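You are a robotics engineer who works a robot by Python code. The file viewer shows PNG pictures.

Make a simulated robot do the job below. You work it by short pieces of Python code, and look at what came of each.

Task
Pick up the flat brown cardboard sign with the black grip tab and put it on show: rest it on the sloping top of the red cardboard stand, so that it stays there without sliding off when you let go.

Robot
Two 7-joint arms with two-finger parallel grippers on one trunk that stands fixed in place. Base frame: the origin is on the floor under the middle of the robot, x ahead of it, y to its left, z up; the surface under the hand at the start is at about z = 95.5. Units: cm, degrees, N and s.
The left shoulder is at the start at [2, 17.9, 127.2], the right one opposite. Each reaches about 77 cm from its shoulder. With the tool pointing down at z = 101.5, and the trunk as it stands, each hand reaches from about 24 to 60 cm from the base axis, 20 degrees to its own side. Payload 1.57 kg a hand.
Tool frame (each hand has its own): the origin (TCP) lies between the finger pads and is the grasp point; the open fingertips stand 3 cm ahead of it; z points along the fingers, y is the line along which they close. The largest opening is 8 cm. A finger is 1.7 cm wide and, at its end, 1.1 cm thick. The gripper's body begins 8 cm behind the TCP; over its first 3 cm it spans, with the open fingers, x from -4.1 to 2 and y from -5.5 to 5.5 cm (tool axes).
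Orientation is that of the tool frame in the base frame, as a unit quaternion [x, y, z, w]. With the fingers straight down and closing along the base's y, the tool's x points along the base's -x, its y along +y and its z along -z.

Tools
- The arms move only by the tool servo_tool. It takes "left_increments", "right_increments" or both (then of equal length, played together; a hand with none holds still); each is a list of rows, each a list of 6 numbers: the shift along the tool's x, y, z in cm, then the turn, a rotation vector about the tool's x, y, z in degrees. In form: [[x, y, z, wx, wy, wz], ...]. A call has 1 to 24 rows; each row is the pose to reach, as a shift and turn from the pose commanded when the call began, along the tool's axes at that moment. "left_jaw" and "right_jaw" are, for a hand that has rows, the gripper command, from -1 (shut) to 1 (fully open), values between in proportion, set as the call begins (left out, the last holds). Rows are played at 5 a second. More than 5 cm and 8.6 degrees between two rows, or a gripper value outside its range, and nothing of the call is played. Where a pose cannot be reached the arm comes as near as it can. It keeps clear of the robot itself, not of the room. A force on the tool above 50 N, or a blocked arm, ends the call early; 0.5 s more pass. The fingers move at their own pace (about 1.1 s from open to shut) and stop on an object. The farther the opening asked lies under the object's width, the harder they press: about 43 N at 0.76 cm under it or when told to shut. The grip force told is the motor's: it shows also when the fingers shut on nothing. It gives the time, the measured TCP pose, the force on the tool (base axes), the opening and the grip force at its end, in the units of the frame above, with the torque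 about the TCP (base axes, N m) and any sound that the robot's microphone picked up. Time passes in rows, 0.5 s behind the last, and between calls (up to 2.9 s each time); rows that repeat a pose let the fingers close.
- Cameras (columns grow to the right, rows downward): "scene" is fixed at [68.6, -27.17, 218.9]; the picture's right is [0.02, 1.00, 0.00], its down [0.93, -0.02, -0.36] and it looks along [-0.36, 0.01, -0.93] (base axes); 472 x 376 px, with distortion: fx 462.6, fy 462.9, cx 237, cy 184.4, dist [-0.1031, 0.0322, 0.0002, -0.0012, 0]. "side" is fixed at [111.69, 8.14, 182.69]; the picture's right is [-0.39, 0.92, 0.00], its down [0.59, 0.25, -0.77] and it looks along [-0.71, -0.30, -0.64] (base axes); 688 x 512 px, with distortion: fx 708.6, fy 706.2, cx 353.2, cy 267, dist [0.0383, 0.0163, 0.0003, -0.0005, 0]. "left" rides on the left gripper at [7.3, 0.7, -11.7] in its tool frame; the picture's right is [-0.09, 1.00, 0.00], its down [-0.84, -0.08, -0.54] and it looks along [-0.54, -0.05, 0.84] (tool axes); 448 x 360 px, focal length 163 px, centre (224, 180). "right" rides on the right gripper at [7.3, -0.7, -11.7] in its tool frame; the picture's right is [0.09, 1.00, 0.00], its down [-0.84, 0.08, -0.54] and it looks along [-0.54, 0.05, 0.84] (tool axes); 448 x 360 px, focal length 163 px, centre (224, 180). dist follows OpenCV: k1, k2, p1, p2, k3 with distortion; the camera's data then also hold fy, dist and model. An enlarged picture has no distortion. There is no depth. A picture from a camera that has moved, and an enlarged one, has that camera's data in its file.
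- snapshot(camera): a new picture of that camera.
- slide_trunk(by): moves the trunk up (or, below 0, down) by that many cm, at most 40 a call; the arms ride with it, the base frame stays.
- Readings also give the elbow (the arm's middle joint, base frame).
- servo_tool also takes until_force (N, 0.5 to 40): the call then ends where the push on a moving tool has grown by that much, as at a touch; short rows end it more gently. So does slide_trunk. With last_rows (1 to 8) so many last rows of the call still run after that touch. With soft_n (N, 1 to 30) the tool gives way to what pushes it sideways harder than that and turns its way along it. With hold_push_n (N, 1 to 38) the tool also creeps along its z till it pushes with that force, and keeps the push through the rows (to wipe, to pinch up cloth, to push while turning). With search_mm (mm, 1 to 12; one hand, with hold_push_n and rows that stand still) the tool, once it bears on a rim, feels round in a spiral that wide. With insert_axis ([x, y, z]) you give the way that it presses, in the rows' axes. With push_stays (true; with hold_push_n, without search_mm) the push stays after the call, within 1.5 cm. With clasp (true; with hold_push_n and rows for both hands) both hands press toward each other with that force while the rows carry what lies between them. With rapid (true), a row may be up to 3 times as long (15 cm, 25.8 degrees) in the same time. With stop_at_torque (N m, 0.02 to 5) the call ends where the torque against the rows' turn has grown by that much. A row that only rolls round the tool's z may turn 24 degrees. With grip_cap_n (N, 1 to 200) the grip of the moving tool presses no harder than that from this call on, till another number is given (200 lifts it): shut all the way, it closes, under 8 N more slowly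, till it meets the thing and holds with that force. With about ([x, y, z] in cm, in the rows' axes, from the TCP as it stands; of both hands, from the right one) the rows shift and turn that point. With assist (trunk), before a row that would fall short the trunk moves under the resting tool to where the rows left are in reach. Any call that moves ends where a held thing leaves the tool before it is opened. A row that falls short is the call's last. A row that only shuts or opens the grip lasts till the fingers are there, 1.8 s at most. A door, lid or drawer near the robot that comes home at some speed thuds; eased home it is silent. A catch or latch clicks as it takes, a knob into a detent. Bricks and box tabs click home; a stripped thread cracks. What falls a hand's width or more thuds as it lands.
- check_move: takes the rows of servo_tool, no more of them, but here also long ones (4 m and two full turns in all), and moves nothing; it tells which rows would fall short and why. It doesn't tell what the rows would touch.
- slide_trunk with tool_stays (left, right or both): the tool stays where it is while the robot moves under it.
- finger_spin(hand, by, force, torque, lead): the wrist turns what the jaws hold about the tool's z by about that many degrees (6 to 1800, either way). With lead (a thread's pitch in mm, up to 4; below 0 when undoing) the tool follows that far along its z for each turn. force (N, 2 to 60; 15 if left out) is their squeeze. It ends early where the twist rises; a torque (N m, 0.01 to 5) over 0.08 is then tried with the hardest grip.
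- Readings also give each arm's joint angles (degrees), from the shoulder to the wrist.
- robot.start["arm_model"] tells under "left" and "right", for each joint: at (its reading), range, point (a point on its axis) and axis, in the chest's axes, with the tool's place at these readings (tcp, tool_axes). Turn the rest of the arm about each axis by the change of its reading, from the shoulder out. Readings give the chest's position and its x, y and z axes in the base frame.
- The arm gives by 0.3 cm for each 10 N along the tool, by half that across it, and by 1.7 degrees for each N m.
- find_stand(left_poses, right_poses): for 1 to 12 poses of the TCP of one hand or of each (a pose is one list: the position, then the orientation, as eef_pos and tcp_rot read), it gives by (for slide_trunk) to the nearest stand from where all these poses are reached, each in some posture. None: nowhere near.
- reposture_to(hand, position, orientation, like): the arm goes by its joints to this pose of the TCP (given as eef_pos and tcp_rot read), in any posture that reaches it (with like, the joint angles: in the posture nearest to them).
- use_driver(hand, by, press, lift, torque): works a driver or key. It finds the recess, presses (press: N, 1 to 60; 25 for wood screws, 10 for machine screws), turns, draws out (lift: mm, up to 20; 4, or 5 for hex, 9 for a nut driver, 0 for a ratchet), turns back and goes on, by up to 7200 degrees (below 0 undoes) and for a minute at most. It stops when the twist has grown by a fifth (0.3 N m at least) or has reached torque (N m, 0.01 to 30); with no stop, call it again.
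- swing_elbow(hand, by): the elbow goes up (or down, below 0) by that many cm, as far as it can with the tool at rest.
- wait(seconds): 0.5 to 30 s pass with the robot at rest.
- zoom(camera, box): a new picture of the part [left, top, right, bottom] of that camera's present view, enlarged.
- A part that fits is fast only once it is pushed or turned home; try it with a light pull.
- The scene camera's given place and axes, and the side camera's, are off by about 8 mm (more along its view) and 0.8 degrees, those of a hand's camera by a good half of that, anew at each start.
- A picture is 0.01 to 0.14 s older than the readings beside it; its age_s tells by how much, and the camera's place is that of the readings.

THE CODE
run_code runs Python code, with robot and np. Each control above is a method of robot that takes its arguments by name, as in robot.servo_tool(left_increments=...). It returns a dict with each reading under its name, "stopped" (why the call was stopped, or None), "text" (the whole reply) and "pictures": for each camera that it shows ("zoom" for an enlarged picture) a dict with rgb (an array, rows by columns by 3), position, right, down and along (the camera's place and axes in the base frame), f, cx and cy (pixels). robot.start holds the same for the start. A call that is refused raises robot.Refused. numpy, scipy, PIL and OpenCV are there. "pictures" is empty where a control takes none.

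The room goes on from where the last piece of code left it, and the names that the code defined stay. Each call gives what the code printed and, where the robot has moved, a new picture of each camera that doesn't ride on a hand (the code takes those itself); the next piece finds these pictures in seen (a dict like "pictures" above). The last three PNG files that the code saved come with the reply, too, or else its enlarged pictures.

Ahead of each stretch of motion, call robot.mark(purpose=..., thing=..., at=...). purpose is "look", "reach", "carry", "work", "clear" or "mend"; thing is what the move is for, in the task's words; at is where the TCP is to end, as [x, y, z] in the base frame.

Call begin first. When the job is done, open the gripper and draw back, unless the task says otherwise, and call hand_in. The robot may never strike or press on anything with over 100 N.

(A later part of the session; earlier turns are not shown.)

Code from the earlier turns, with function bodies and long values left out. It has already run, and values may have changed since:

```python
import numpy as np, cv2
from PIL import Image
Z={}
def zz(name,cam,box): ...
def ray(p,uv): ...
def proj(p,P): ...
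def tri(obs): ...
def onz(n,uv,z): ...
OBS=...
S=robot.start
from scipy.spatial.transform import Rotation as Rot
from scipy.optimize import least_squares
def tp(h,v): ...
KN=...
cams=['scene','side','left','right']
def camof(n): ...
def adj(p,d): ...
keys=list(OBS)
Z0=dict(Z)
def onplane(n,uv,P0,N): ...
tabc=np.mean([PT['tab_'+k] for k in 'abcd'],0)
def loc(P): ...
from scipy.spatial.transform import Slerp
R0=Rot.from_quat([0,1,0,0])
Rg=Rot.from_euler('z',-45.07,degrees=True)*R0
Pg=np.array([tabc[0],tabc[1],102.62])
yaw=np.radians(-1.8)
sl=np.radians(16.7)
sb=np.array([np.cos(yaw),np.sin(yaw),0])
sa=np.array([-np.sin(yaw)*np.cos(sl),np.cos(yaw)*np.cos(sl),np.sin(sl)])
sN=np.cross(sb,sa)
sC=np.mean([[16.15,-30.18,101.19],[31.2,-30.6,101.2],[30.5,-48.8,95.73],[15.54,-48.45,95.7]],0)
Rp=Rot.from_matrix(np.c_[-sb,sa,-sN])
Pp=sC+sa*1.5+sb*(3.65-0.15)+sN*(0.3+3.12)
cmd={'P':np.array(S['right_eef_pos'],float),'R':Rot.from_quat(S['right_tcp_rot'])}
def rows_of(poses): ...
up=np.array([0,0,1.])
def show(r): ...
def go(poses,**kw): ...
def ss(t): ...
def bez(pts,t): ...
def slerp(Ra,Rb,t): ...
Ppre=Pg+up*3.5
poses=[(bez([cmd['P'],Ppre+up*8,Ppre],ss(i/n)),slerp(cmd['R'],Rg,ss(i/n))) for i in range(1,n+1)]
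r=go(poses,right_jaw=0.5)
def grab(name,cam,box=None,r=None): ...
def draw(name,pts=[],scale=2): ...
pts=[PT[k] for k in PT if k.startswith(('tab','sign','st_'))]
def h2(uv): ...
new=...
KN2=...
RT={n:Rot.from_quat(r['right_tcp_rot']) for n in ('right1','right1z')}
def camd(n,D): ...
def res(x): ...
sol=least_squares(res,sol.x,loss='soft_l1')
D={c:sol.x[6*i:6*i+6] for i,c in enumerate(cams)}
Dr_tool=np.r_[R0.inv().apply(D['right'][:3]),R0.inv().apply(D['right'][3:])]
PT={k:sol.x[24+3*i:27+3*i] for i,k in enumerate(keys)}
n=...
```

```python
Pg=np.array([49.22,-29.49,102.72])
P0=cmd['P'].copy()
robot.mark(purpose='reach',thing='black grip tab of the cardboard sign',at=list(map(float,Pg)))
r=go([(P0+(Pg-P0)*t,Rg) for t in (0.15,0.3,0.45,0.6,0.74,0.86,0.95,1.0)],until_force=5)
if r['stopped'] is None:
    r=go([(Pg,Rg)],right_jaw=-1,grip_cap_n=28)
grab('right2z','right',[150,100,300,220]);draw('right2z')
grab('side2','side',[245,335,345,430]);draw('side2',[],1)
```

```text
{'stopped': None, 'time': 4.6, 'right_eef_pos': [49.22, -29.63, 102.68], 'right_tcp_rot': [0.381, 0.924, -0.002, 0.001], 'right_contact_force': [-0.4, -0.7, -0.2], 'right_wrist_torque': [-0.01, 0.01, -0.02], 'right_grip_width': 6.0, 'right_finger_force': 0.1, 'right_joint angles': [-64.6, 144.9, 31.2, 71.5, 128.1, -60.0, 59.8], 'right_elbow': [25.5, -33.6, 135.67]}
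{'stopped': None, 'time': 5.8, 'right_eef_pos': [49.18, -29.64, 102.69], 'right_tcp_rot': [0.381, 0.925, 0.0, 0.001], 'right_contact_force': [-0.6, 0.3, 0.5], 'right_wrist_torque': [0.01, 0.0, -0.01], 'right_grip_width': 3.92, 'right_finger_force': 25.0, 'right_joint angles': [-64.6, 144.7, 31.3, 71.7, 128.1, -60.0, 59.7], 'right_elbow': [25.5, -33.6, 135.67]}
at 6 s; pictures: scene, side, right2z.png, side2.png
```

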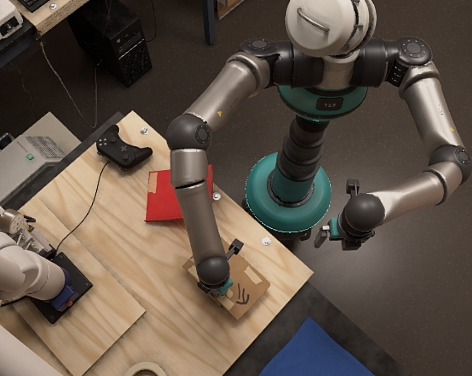

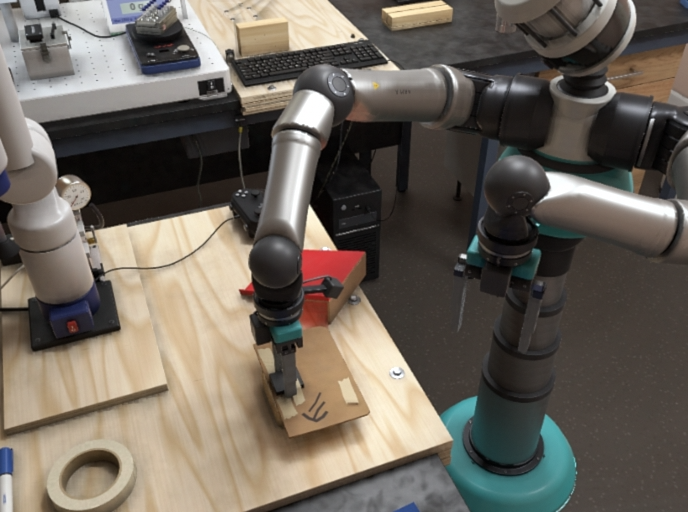

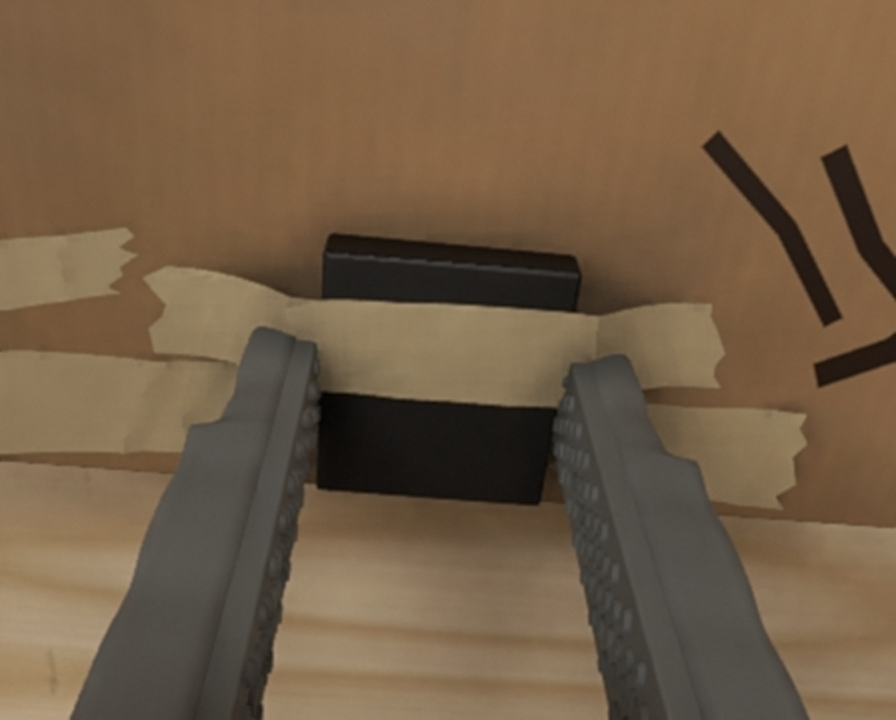

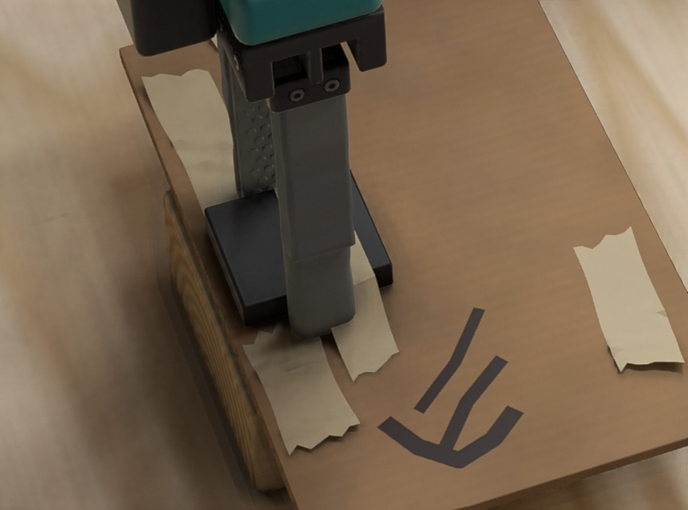

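```python
grab('right2','right')
Pgm=np.array(r['right_eef_pos']);Rgm=Rot.from_quat(r['right_tcp_rot'])
# sign outline in the tool frame
u=np.array([.7085,.7057,0]);nn=np.array([-u[1],u[0],0]);tabc=np.array([49.22,-29.49,0])
G=np.array([tabc+u*a+nn*b+up*99.3 for a in np.linspace(-9.9,9.9,21) for b in np.linspace(-2.62,9.9,14)])
Gt=Rgm.inv().apply(G-Pgm);print(Gt.min(0),Gt.max(0))
sC=sC+np.array([0.02,-0.04,0.08])
Pp=sC+sa*1.4+sb*(3.65-0.15)+sN*3.4
def stc(P): return np.c_[(P-sC)@sb,(P-sC)@sa,(P-sC)@sN]
Phov=Pp+sN*2.6
n=16
P0=cmd['P'].copy()
ctrl=[P0,P0+up*10.5,Phov+sN*7+np.array([3,2,0]),Phov]
def path(t):
    s=ss(t); return bez(ctrl,s),slerp(Rg,Rp,ss(np.clip((t-0.15)/0.75,0,1)))
poses=[path(i/n) for i in range(1,n+1)]
for P,R in poses:
    W=P+R.apply(Gt);c=stc(W);m=(abs(c[:,0])<9)&(abs(c[:,1])<11)
    print(P,'low',W[:,2].min().round(1),'over stand',c[m,2].min().round(1) if m.any() else None)
rw=np.array(rows_of(poses));print(np.linalg.norm(np.diff(rw[:,:3],axis=0),axis=1).max(),np.linalg.norm(np.diff(rw[:,3:],axis=0),axis=1).max())
print(robot.check_move(right_increments=rows_of(poses))['text'])
c=stc(Pp+Rp.apply(Gt));print(c.min(0),c.max(0))
```

```text
[-2.6  -9.78  3.36] [10.04 10.09  3.4 ]
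[ 49.21 -29.49 103.07] low 99.7 over stand None
[ 49.12 -29.55 104.01] low 100.6 over stand None
[ 48.75 -29.74 105.32] low 101.9 over stand None
[ 47.93 -30.18 106.77] low 103.2 over stand None
[ 46.53 -30.93 108.13] low 104.4 over stand None
[ 44.52 -31.99 109.22] low 105.2 over stand 4.4
[ 41.99 -33.31 109.91] low 105.6 over stand 5.1
[ 39.14 -34.77 110.15] low 105.5 over stand 5.6
[ 36.21 -36.23 109.94] low 104.9 over stand 5.7
[ 33.46 -37.54 109.35] low 104.0 over stand 5.7
[ 31.11 -38.61 108.47] low 102.8 over stand 5.3
[ 29.3  -39.35 107.44] low 101.6 over stand 4.7
[ 28.06 -39.79 106.41] low 100.4 over stand 4.1
[ 27.32 -39.98 105.52] low 99.5 over stand 3.4
[ 26.96 -40.04 104.91] low 98.9 over stand 2.8
[ 26.85 -40.04 104.68] low 98.6 over stand 2.6
3.2823563964697464 5.764535234321909
every row is in reach
[-6.54 -8.38 -0.  ] [ 6.1  11.49  0.04]
at 6 s; pictures: scene, side
```

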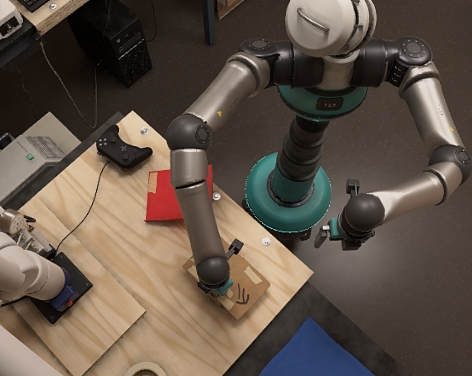

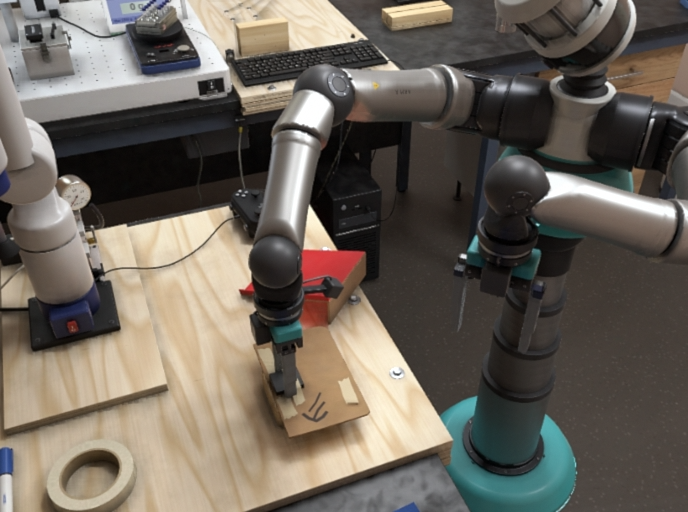

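```python
robot.mark(purpose='carry',thing='cardboard sign to the sloping top of the red stand',at=list(map(float,Pp)))
r=go(poses)
Pm=np.array(r['right_eef_pos']);Rm=Rot.from_quat(r['right_tcp_rot'])
cor=[Pm+Rm.apply(Rgm.inv().apply(PT[k]-Pgm)) for k in ('signA','signB','signC1','signD')]
stp=[sC+sb*a+sa*b for a in(-7.5,7.5) for b in(-9.55,9.55)]+[PT['st_lip_hi'],PT['st_lip_lo']]
grab('right3','right');draw('right3',cor+stp)
grab('side3','side',[225,200,385,335]);draw('side3',cor+stp,1)
grab('scene3','scene',[125,145,235,240]);draw('scene3',cor+stp,2)
```

```text
{'stopped': None, 'time': 9.3, 'right_eef_pos': [26.78, -39.93, 104.8], 'right_tcp_rot': [0.015, 0.989, 0.145, 0.002], 'right_contact_force': [0.6, -0.3, -0.6], 'right_wrist_torque': [0.0, 0.0, 0.01], 'right_grip_width': 3.92, 'right_finger_force': 25.8, 'right_joint angles': [-26.8, 70.3, 37.9, 108.3, 92.7, -101.5, 11.5], 'right_elbow': [0.11, -46.15, 119.11]}
at 9 s; pictures: scene, side, right3.png, side3.png, scene3.png
```

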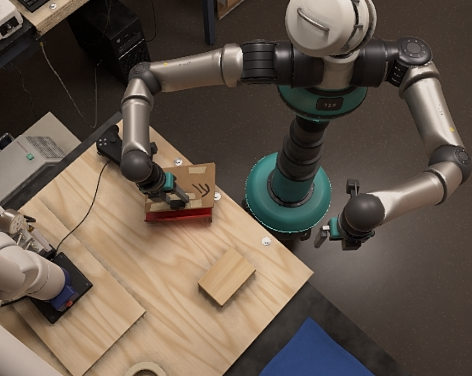

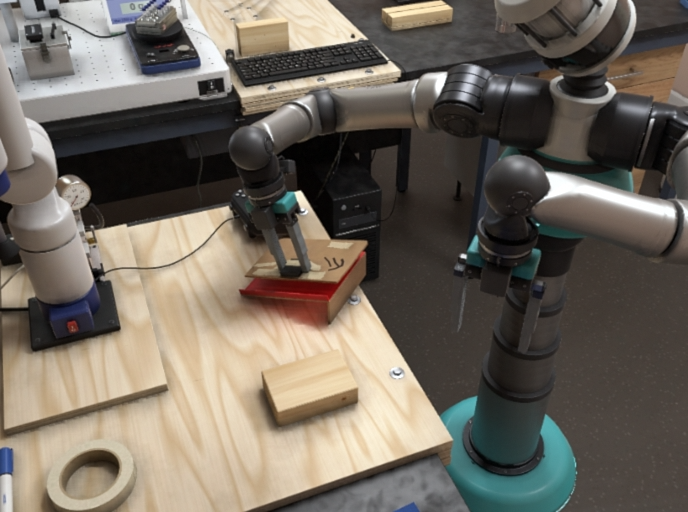

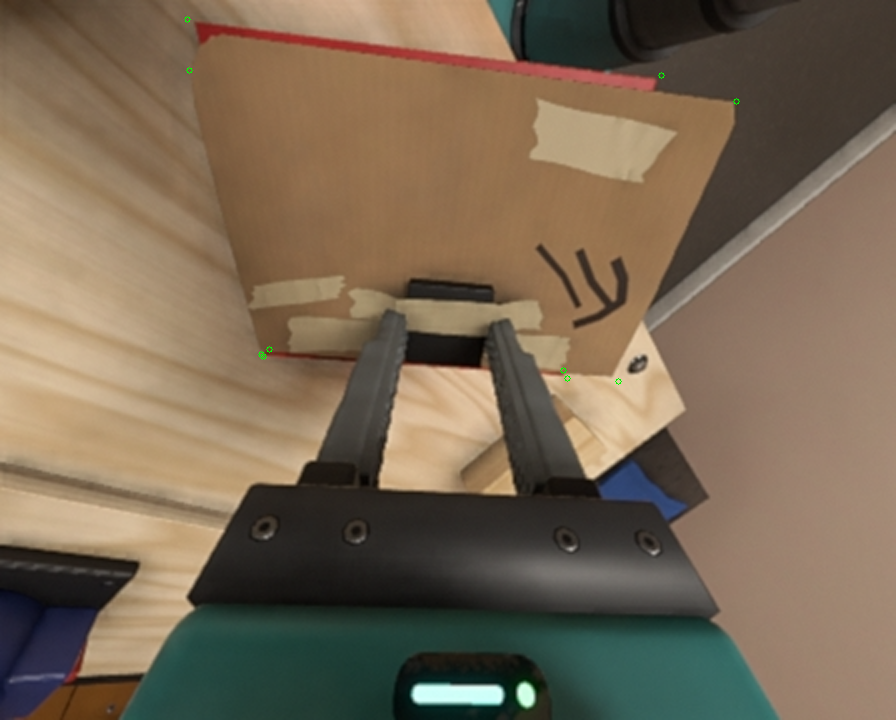

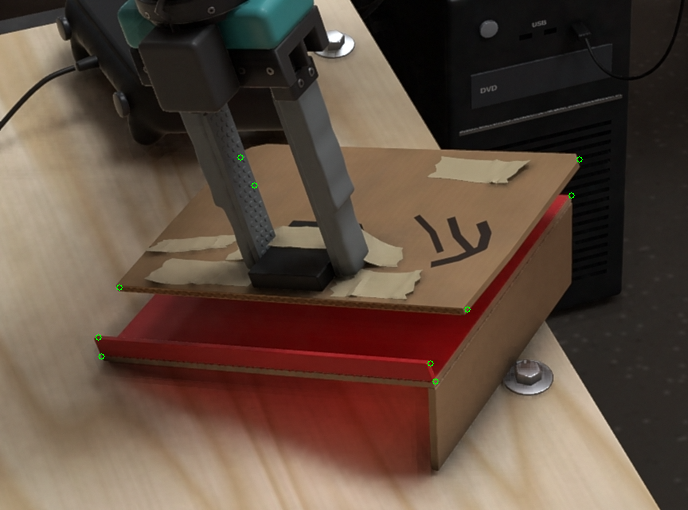

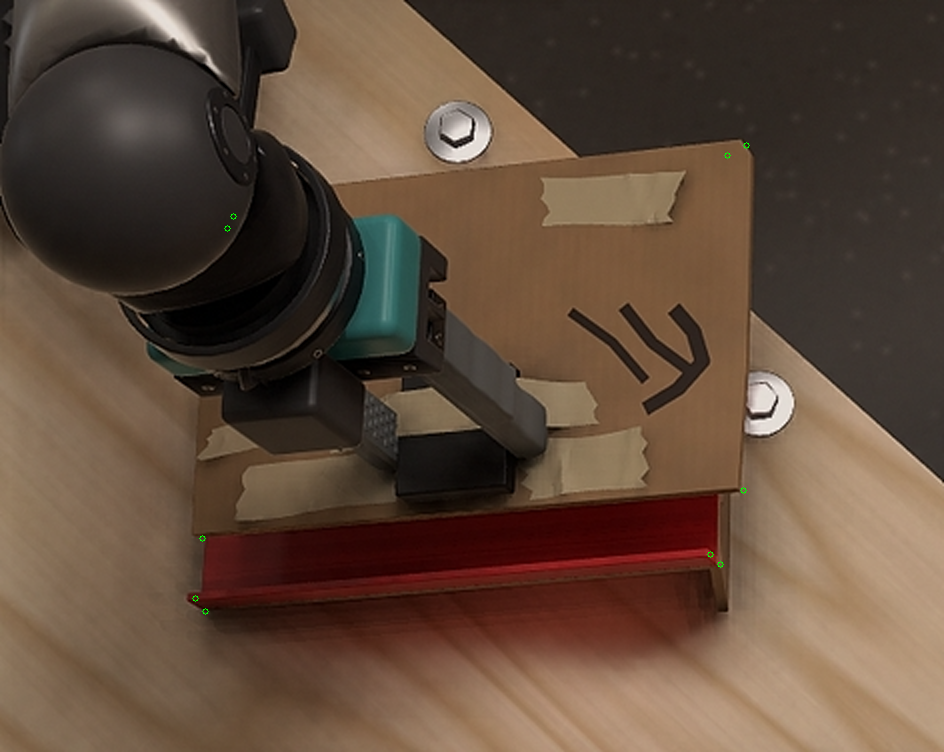

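```python
a=Z['right2']['rgb'];b=Z['right3']['rgb']
a=cv2.resize(a[:215,70:400],None,fx=3,fy=3,interpolation=cv2.INTER_CUBIC);b=cv2.resize(b[:215,70:400],None,fx=3,fy=3,interpolation=cv2.INTER_CUBIC)
Image.fromarray(np.vstack([a,b])).save('cmp.png')
```

```text
at 9 s; pictures: cmp.png
```

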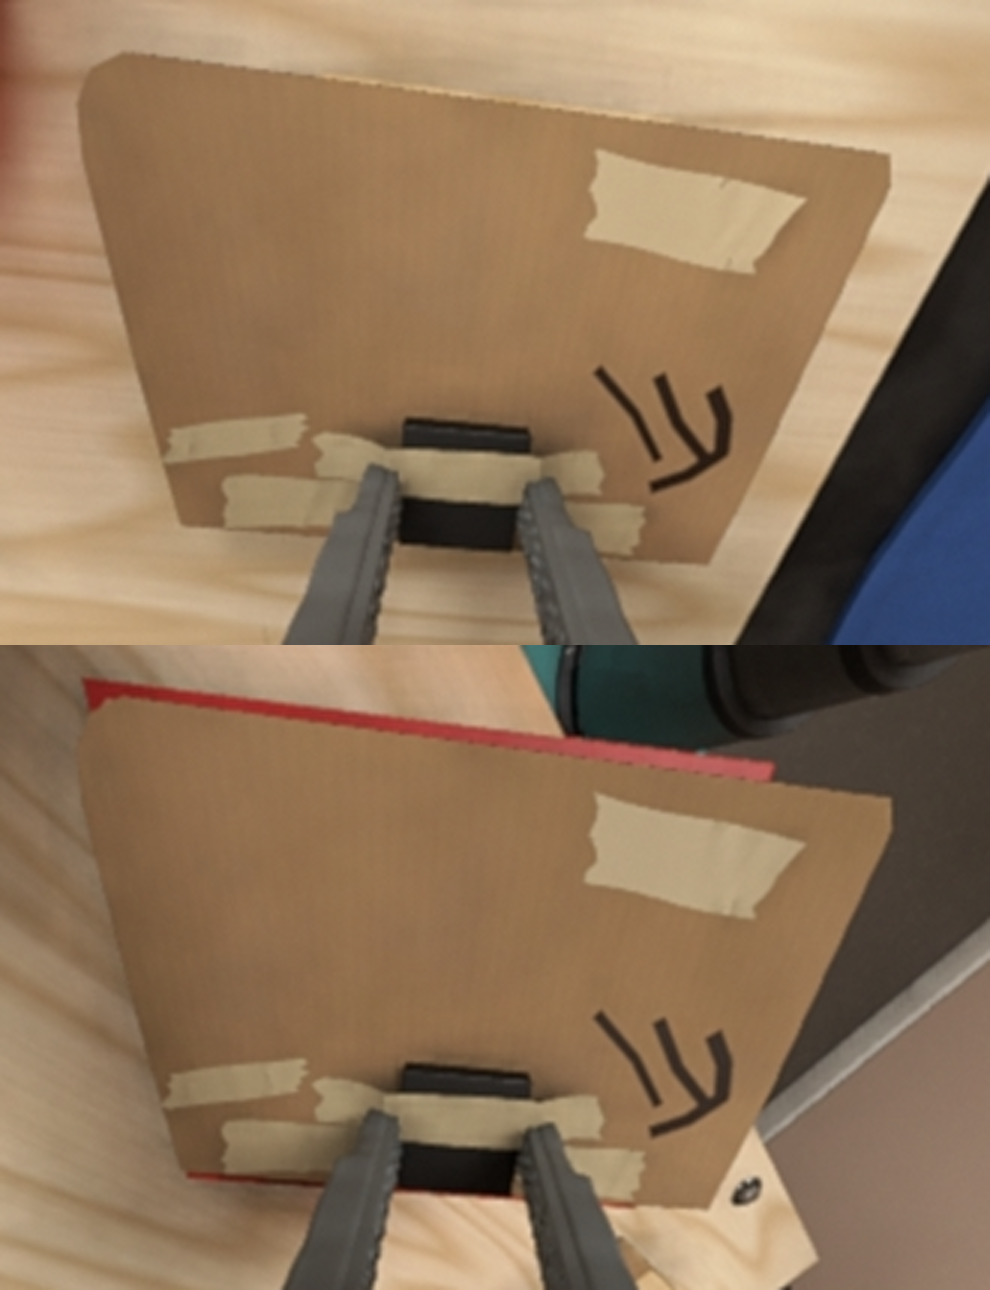

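```python
robot.mark(purpose='carry',thing='cardboard sign onto the sloping top of the red stand',at=list(map(float,Pp)))
hs=[2.2,1.7,1.25,0.85,0.55,0.35,0.2,0.1,0.0,-0.1,-0.2,-0.3,-0.4,-0.5]
r=go([(Pp+sN*h,Rp) for h in hs],until_force=2.5)
Pm=np.array(r['right_eef_pos']);Rm=Rot.from_quat(r['right_tcp_rot'])
print('height over plan',(Pm-Pp)@sN, r['text'][:600])
grab('right4','right');draw('right4',stp)
grab('side4','side',[230,215,380,335]);draw('side4',stp,1)
grab('left4','left',[0,0,110,90]);draw('left4',stp,1)
```

```text
{'stopped': "stopped in row 12 (right hand): the force on the tool changed by as much as was asked; the commanded pose now lies on the row's line, as far along as the tool got", 'time': 12.2, 'right_eef_pos': [26.73, -39.29, 102.27], 'right_tcp_rot': [0.015, 0.989, 0.144, 0.003], 'right_contact_force': [0.2, 0.1, 1.5], 'right_wrist_torque': [-0.07, 0.02, 0.05], 'right_grip_width': 3.92, 'right_finger_force': 25.3, 'right_joint angles': [-27.4, 68.8, 34.2, 109.2, 90.2, -97.9, 11.2], 'right_elbow': [-0.14, -45.66, 117.87]}
stopped in row 12 (right hand): the force on the tool changed by as much as was asked; the commanded pose now lies on the row's line, as far along as the tool got
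height over plan 0.07315755857286724 time: 12.2
left_eef_pos: [42.97, -1.39, 118.02]
left_tcp_rot: [0.0, 1.0, 0.0, 0.0]
left_contact_force: [0.4, -0.3, -0.1]
left_wrist_torque: [-0.02, 0.02, 0.0]
left_grip_width: 8.0
left_finger_force: 0.1
left_joint angles: [95.1, 11.8, -73.6, 79.0, -88.2, 108.0, -111.7]
left_elbow: [30.82, 21.2, 130.41]
right_eef_pos: [26.73, -39.29, 102.27]
right_tcp_rot: [0.015, 0.989, 0.144, 0.003]
right_contact_force: [0.2, 0.1, 1.5]
right_wrist_torque: [-0.07, 0.02, 0.05]
right_grip_width: 3.92
right_finger_force: 25.3
right_joint angles: [-27.4, 68.8, 34.2, 109.2, 90.2, -97.9, 11.2]
right_elbow: [-0.14, -
at 12 s; pictures: scene, side, right4.png, side4.png, left4.png
```

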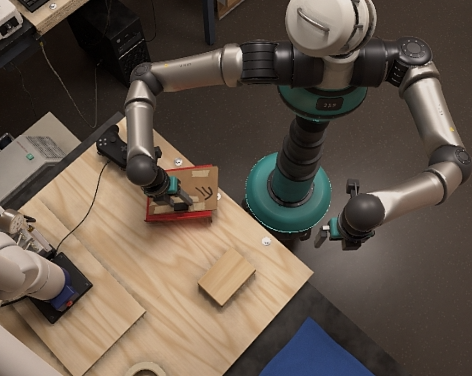

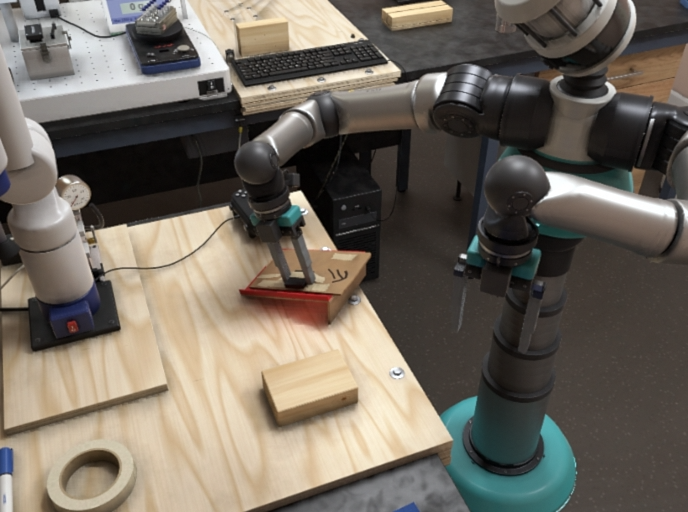

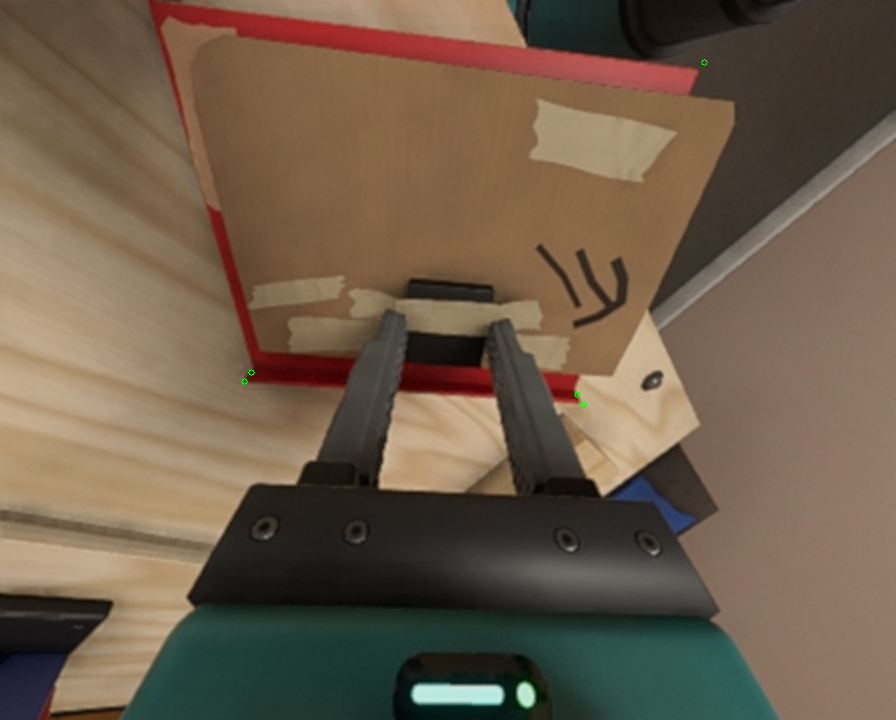

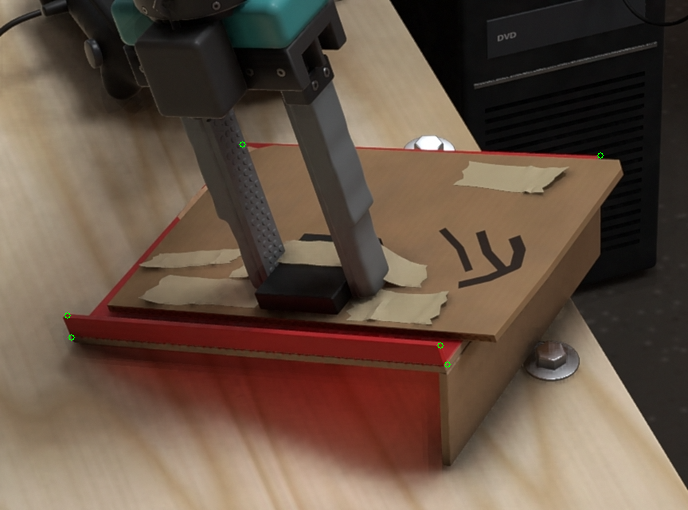

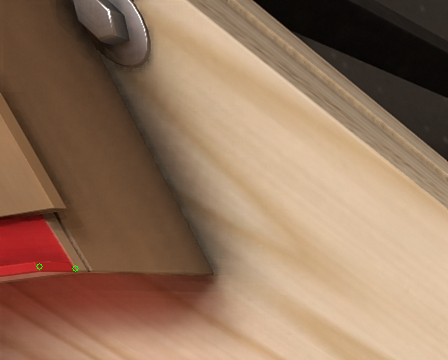

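```python
Pout=cmd['P']+sN*7+up*6
robot.mark(purpose='clear',thing='cardboard sign',at=list(map(float,Pout)))
r=go([(cmd['P'].copy(),cmd['R'])],right_jaw=0.6)
grab('right5','right');draw('right5',stp)
grab('side5','side',[230,215,380,335]);draw('side5',stp,1)
```

```text
{'stopped': None, 'time': 13.1, 'right_eef_pos': [26.72, -39.29, 102.26], 'right_tcp_rot': [0.015, 0.989, 0.144, 0.003], 'right_contact_force': [0.4, -0.9, 0.3], 'right_wrist_torque': [-0.02, 0.01, -0.03], 'right_grip_width': 6.43, 'right_finger_force': 0.0, 'right_joint angles': [-27.4, 68.8, 34.2, 109.2, 90.2, -97.9, 11.2], 'right_elbow': [-0.14, -45.66, 117.87]}
at 13 s; pictures: scene, side, right5.png, side5.png
```

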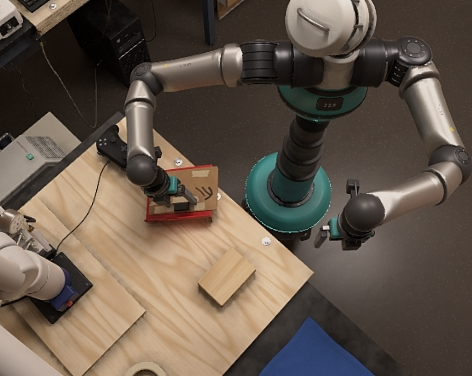

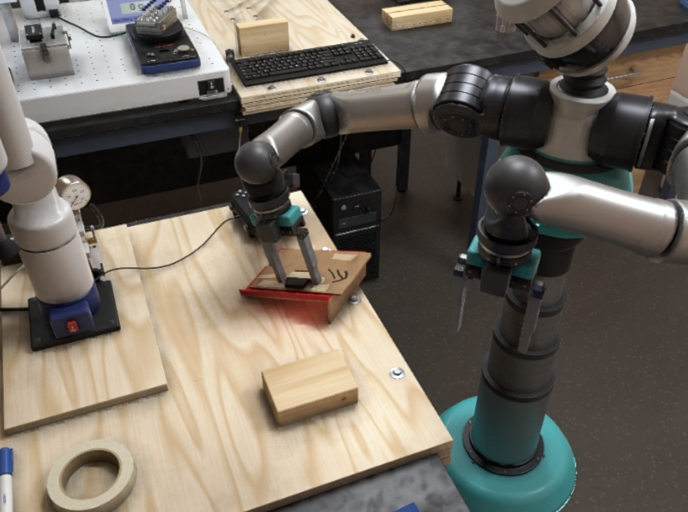

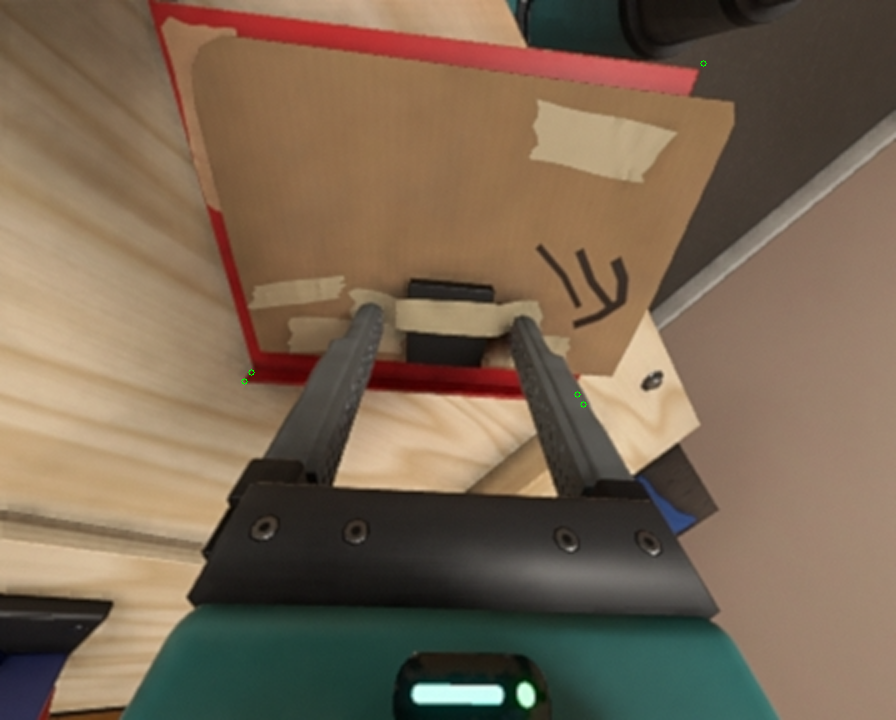

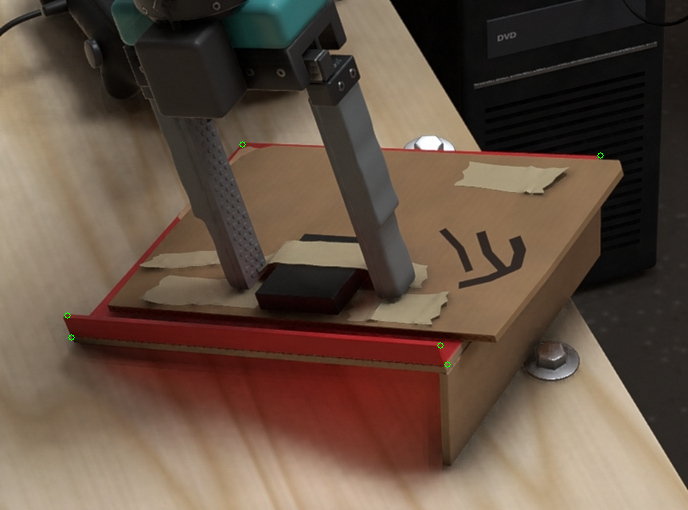

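```python
P0=cmd['P'].copy();Rs=cmd['R']
Pout=P0+sN*7+up*9
robot.mark(purpose='clear',thing='cardboard sign',at=list(map(float,Pout)))
n=8
r=go([(bez([P0,P0+sN*7,Pout],ss(i/n)),Rs) for i in range(1,n+1)],right_jaw=1)
grab('side6','side',[230,215,380,335]);draw('side6',stp,1)
grab('right6','right');draw('right6',stp)
def shift(a,b,box):
    x0,y0,x1,y1=box
    A=cv2.cvtColor(Z[a]['rgb'],cv2.COLOR_RGB2GRAY)[y0:y1,x0:x1].astype(np.float32);B=cv2.cvtColor(Z[b]['rgb'],cv2.COLOR_RGB2GRAY)[y0:y1,x0:x1].astype(np.float32)
    W=np.eye(2,3,dtype=np.float32);cv2.findTransformECC(A,B,W,cv2.MOTION_TRANSLATION);return W[:,2]
print('shift px since set down',shift('side4','side6',(432,155,590,300)),'since release',shift('side5','side6',(432,155,590,300)))
```

```text
{'stopped': None, 'time': 15.0, 'right_eef_pos': [26.79, -41.25, 117.98], 'right_tcp_rot': [0.015, 0.989, 0.144, 0.003], 'right_contact_force': [0.1, 0.4, 0.6], 'right_wrist_torque': [0.05, -0.01, -0.01], 'right_grip_width': 8.02, 'right_finger_force': 0.0, 'right_joint angles': [-26.4, 82.5, 54.6, 102.0, 106.9, -115.2, 16.7], 'right_elbow': [2.75, -46.99, 125.09]}
shift px since set down [0.24 0.43] since release [-0.04  0.02]
at 15 s; pictures: scene, side, side6.png, right6.png
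```

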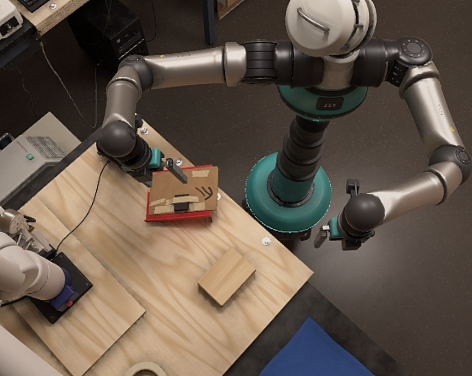

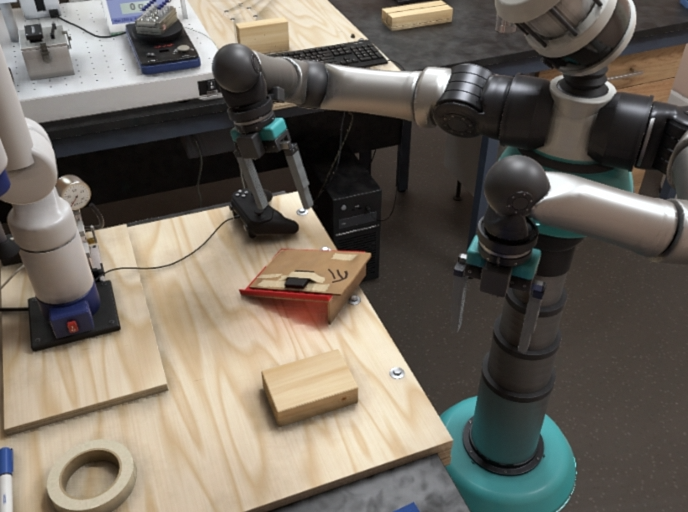

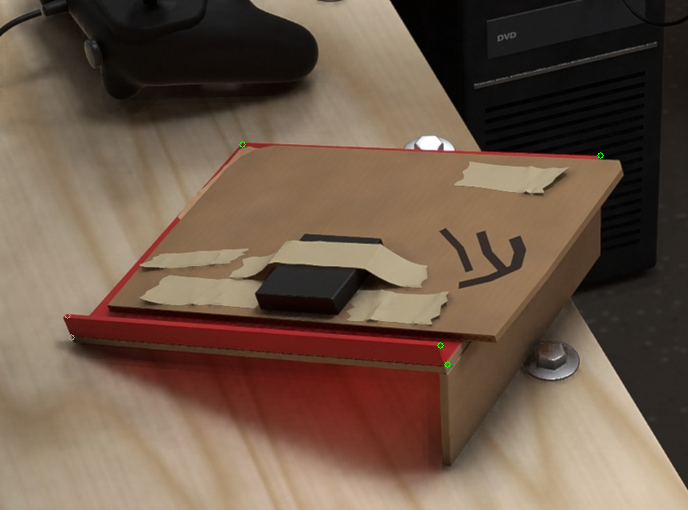

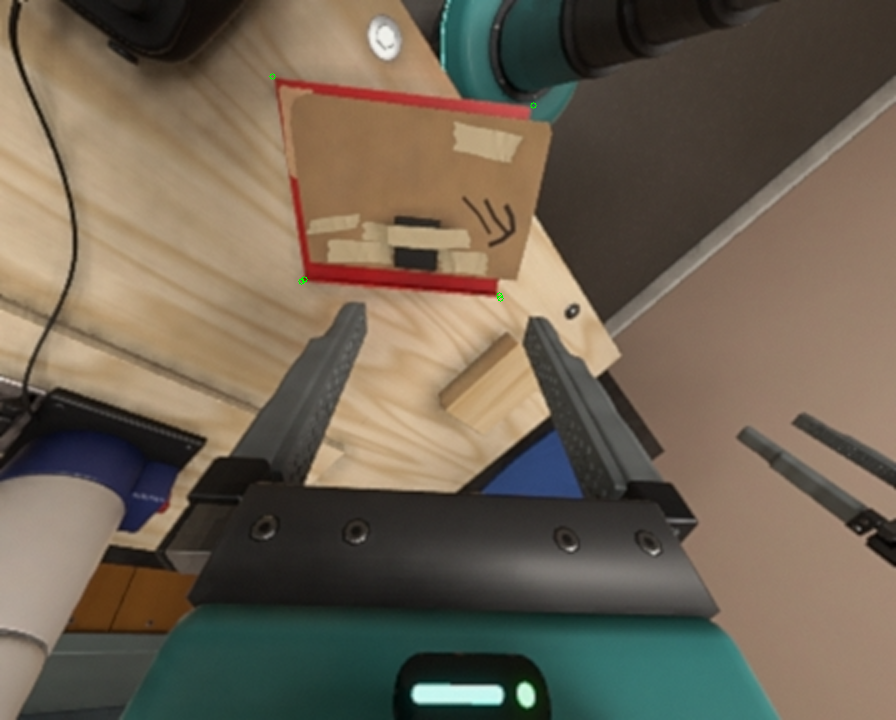

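Request:
hand_in()

```text
Handed in.
```

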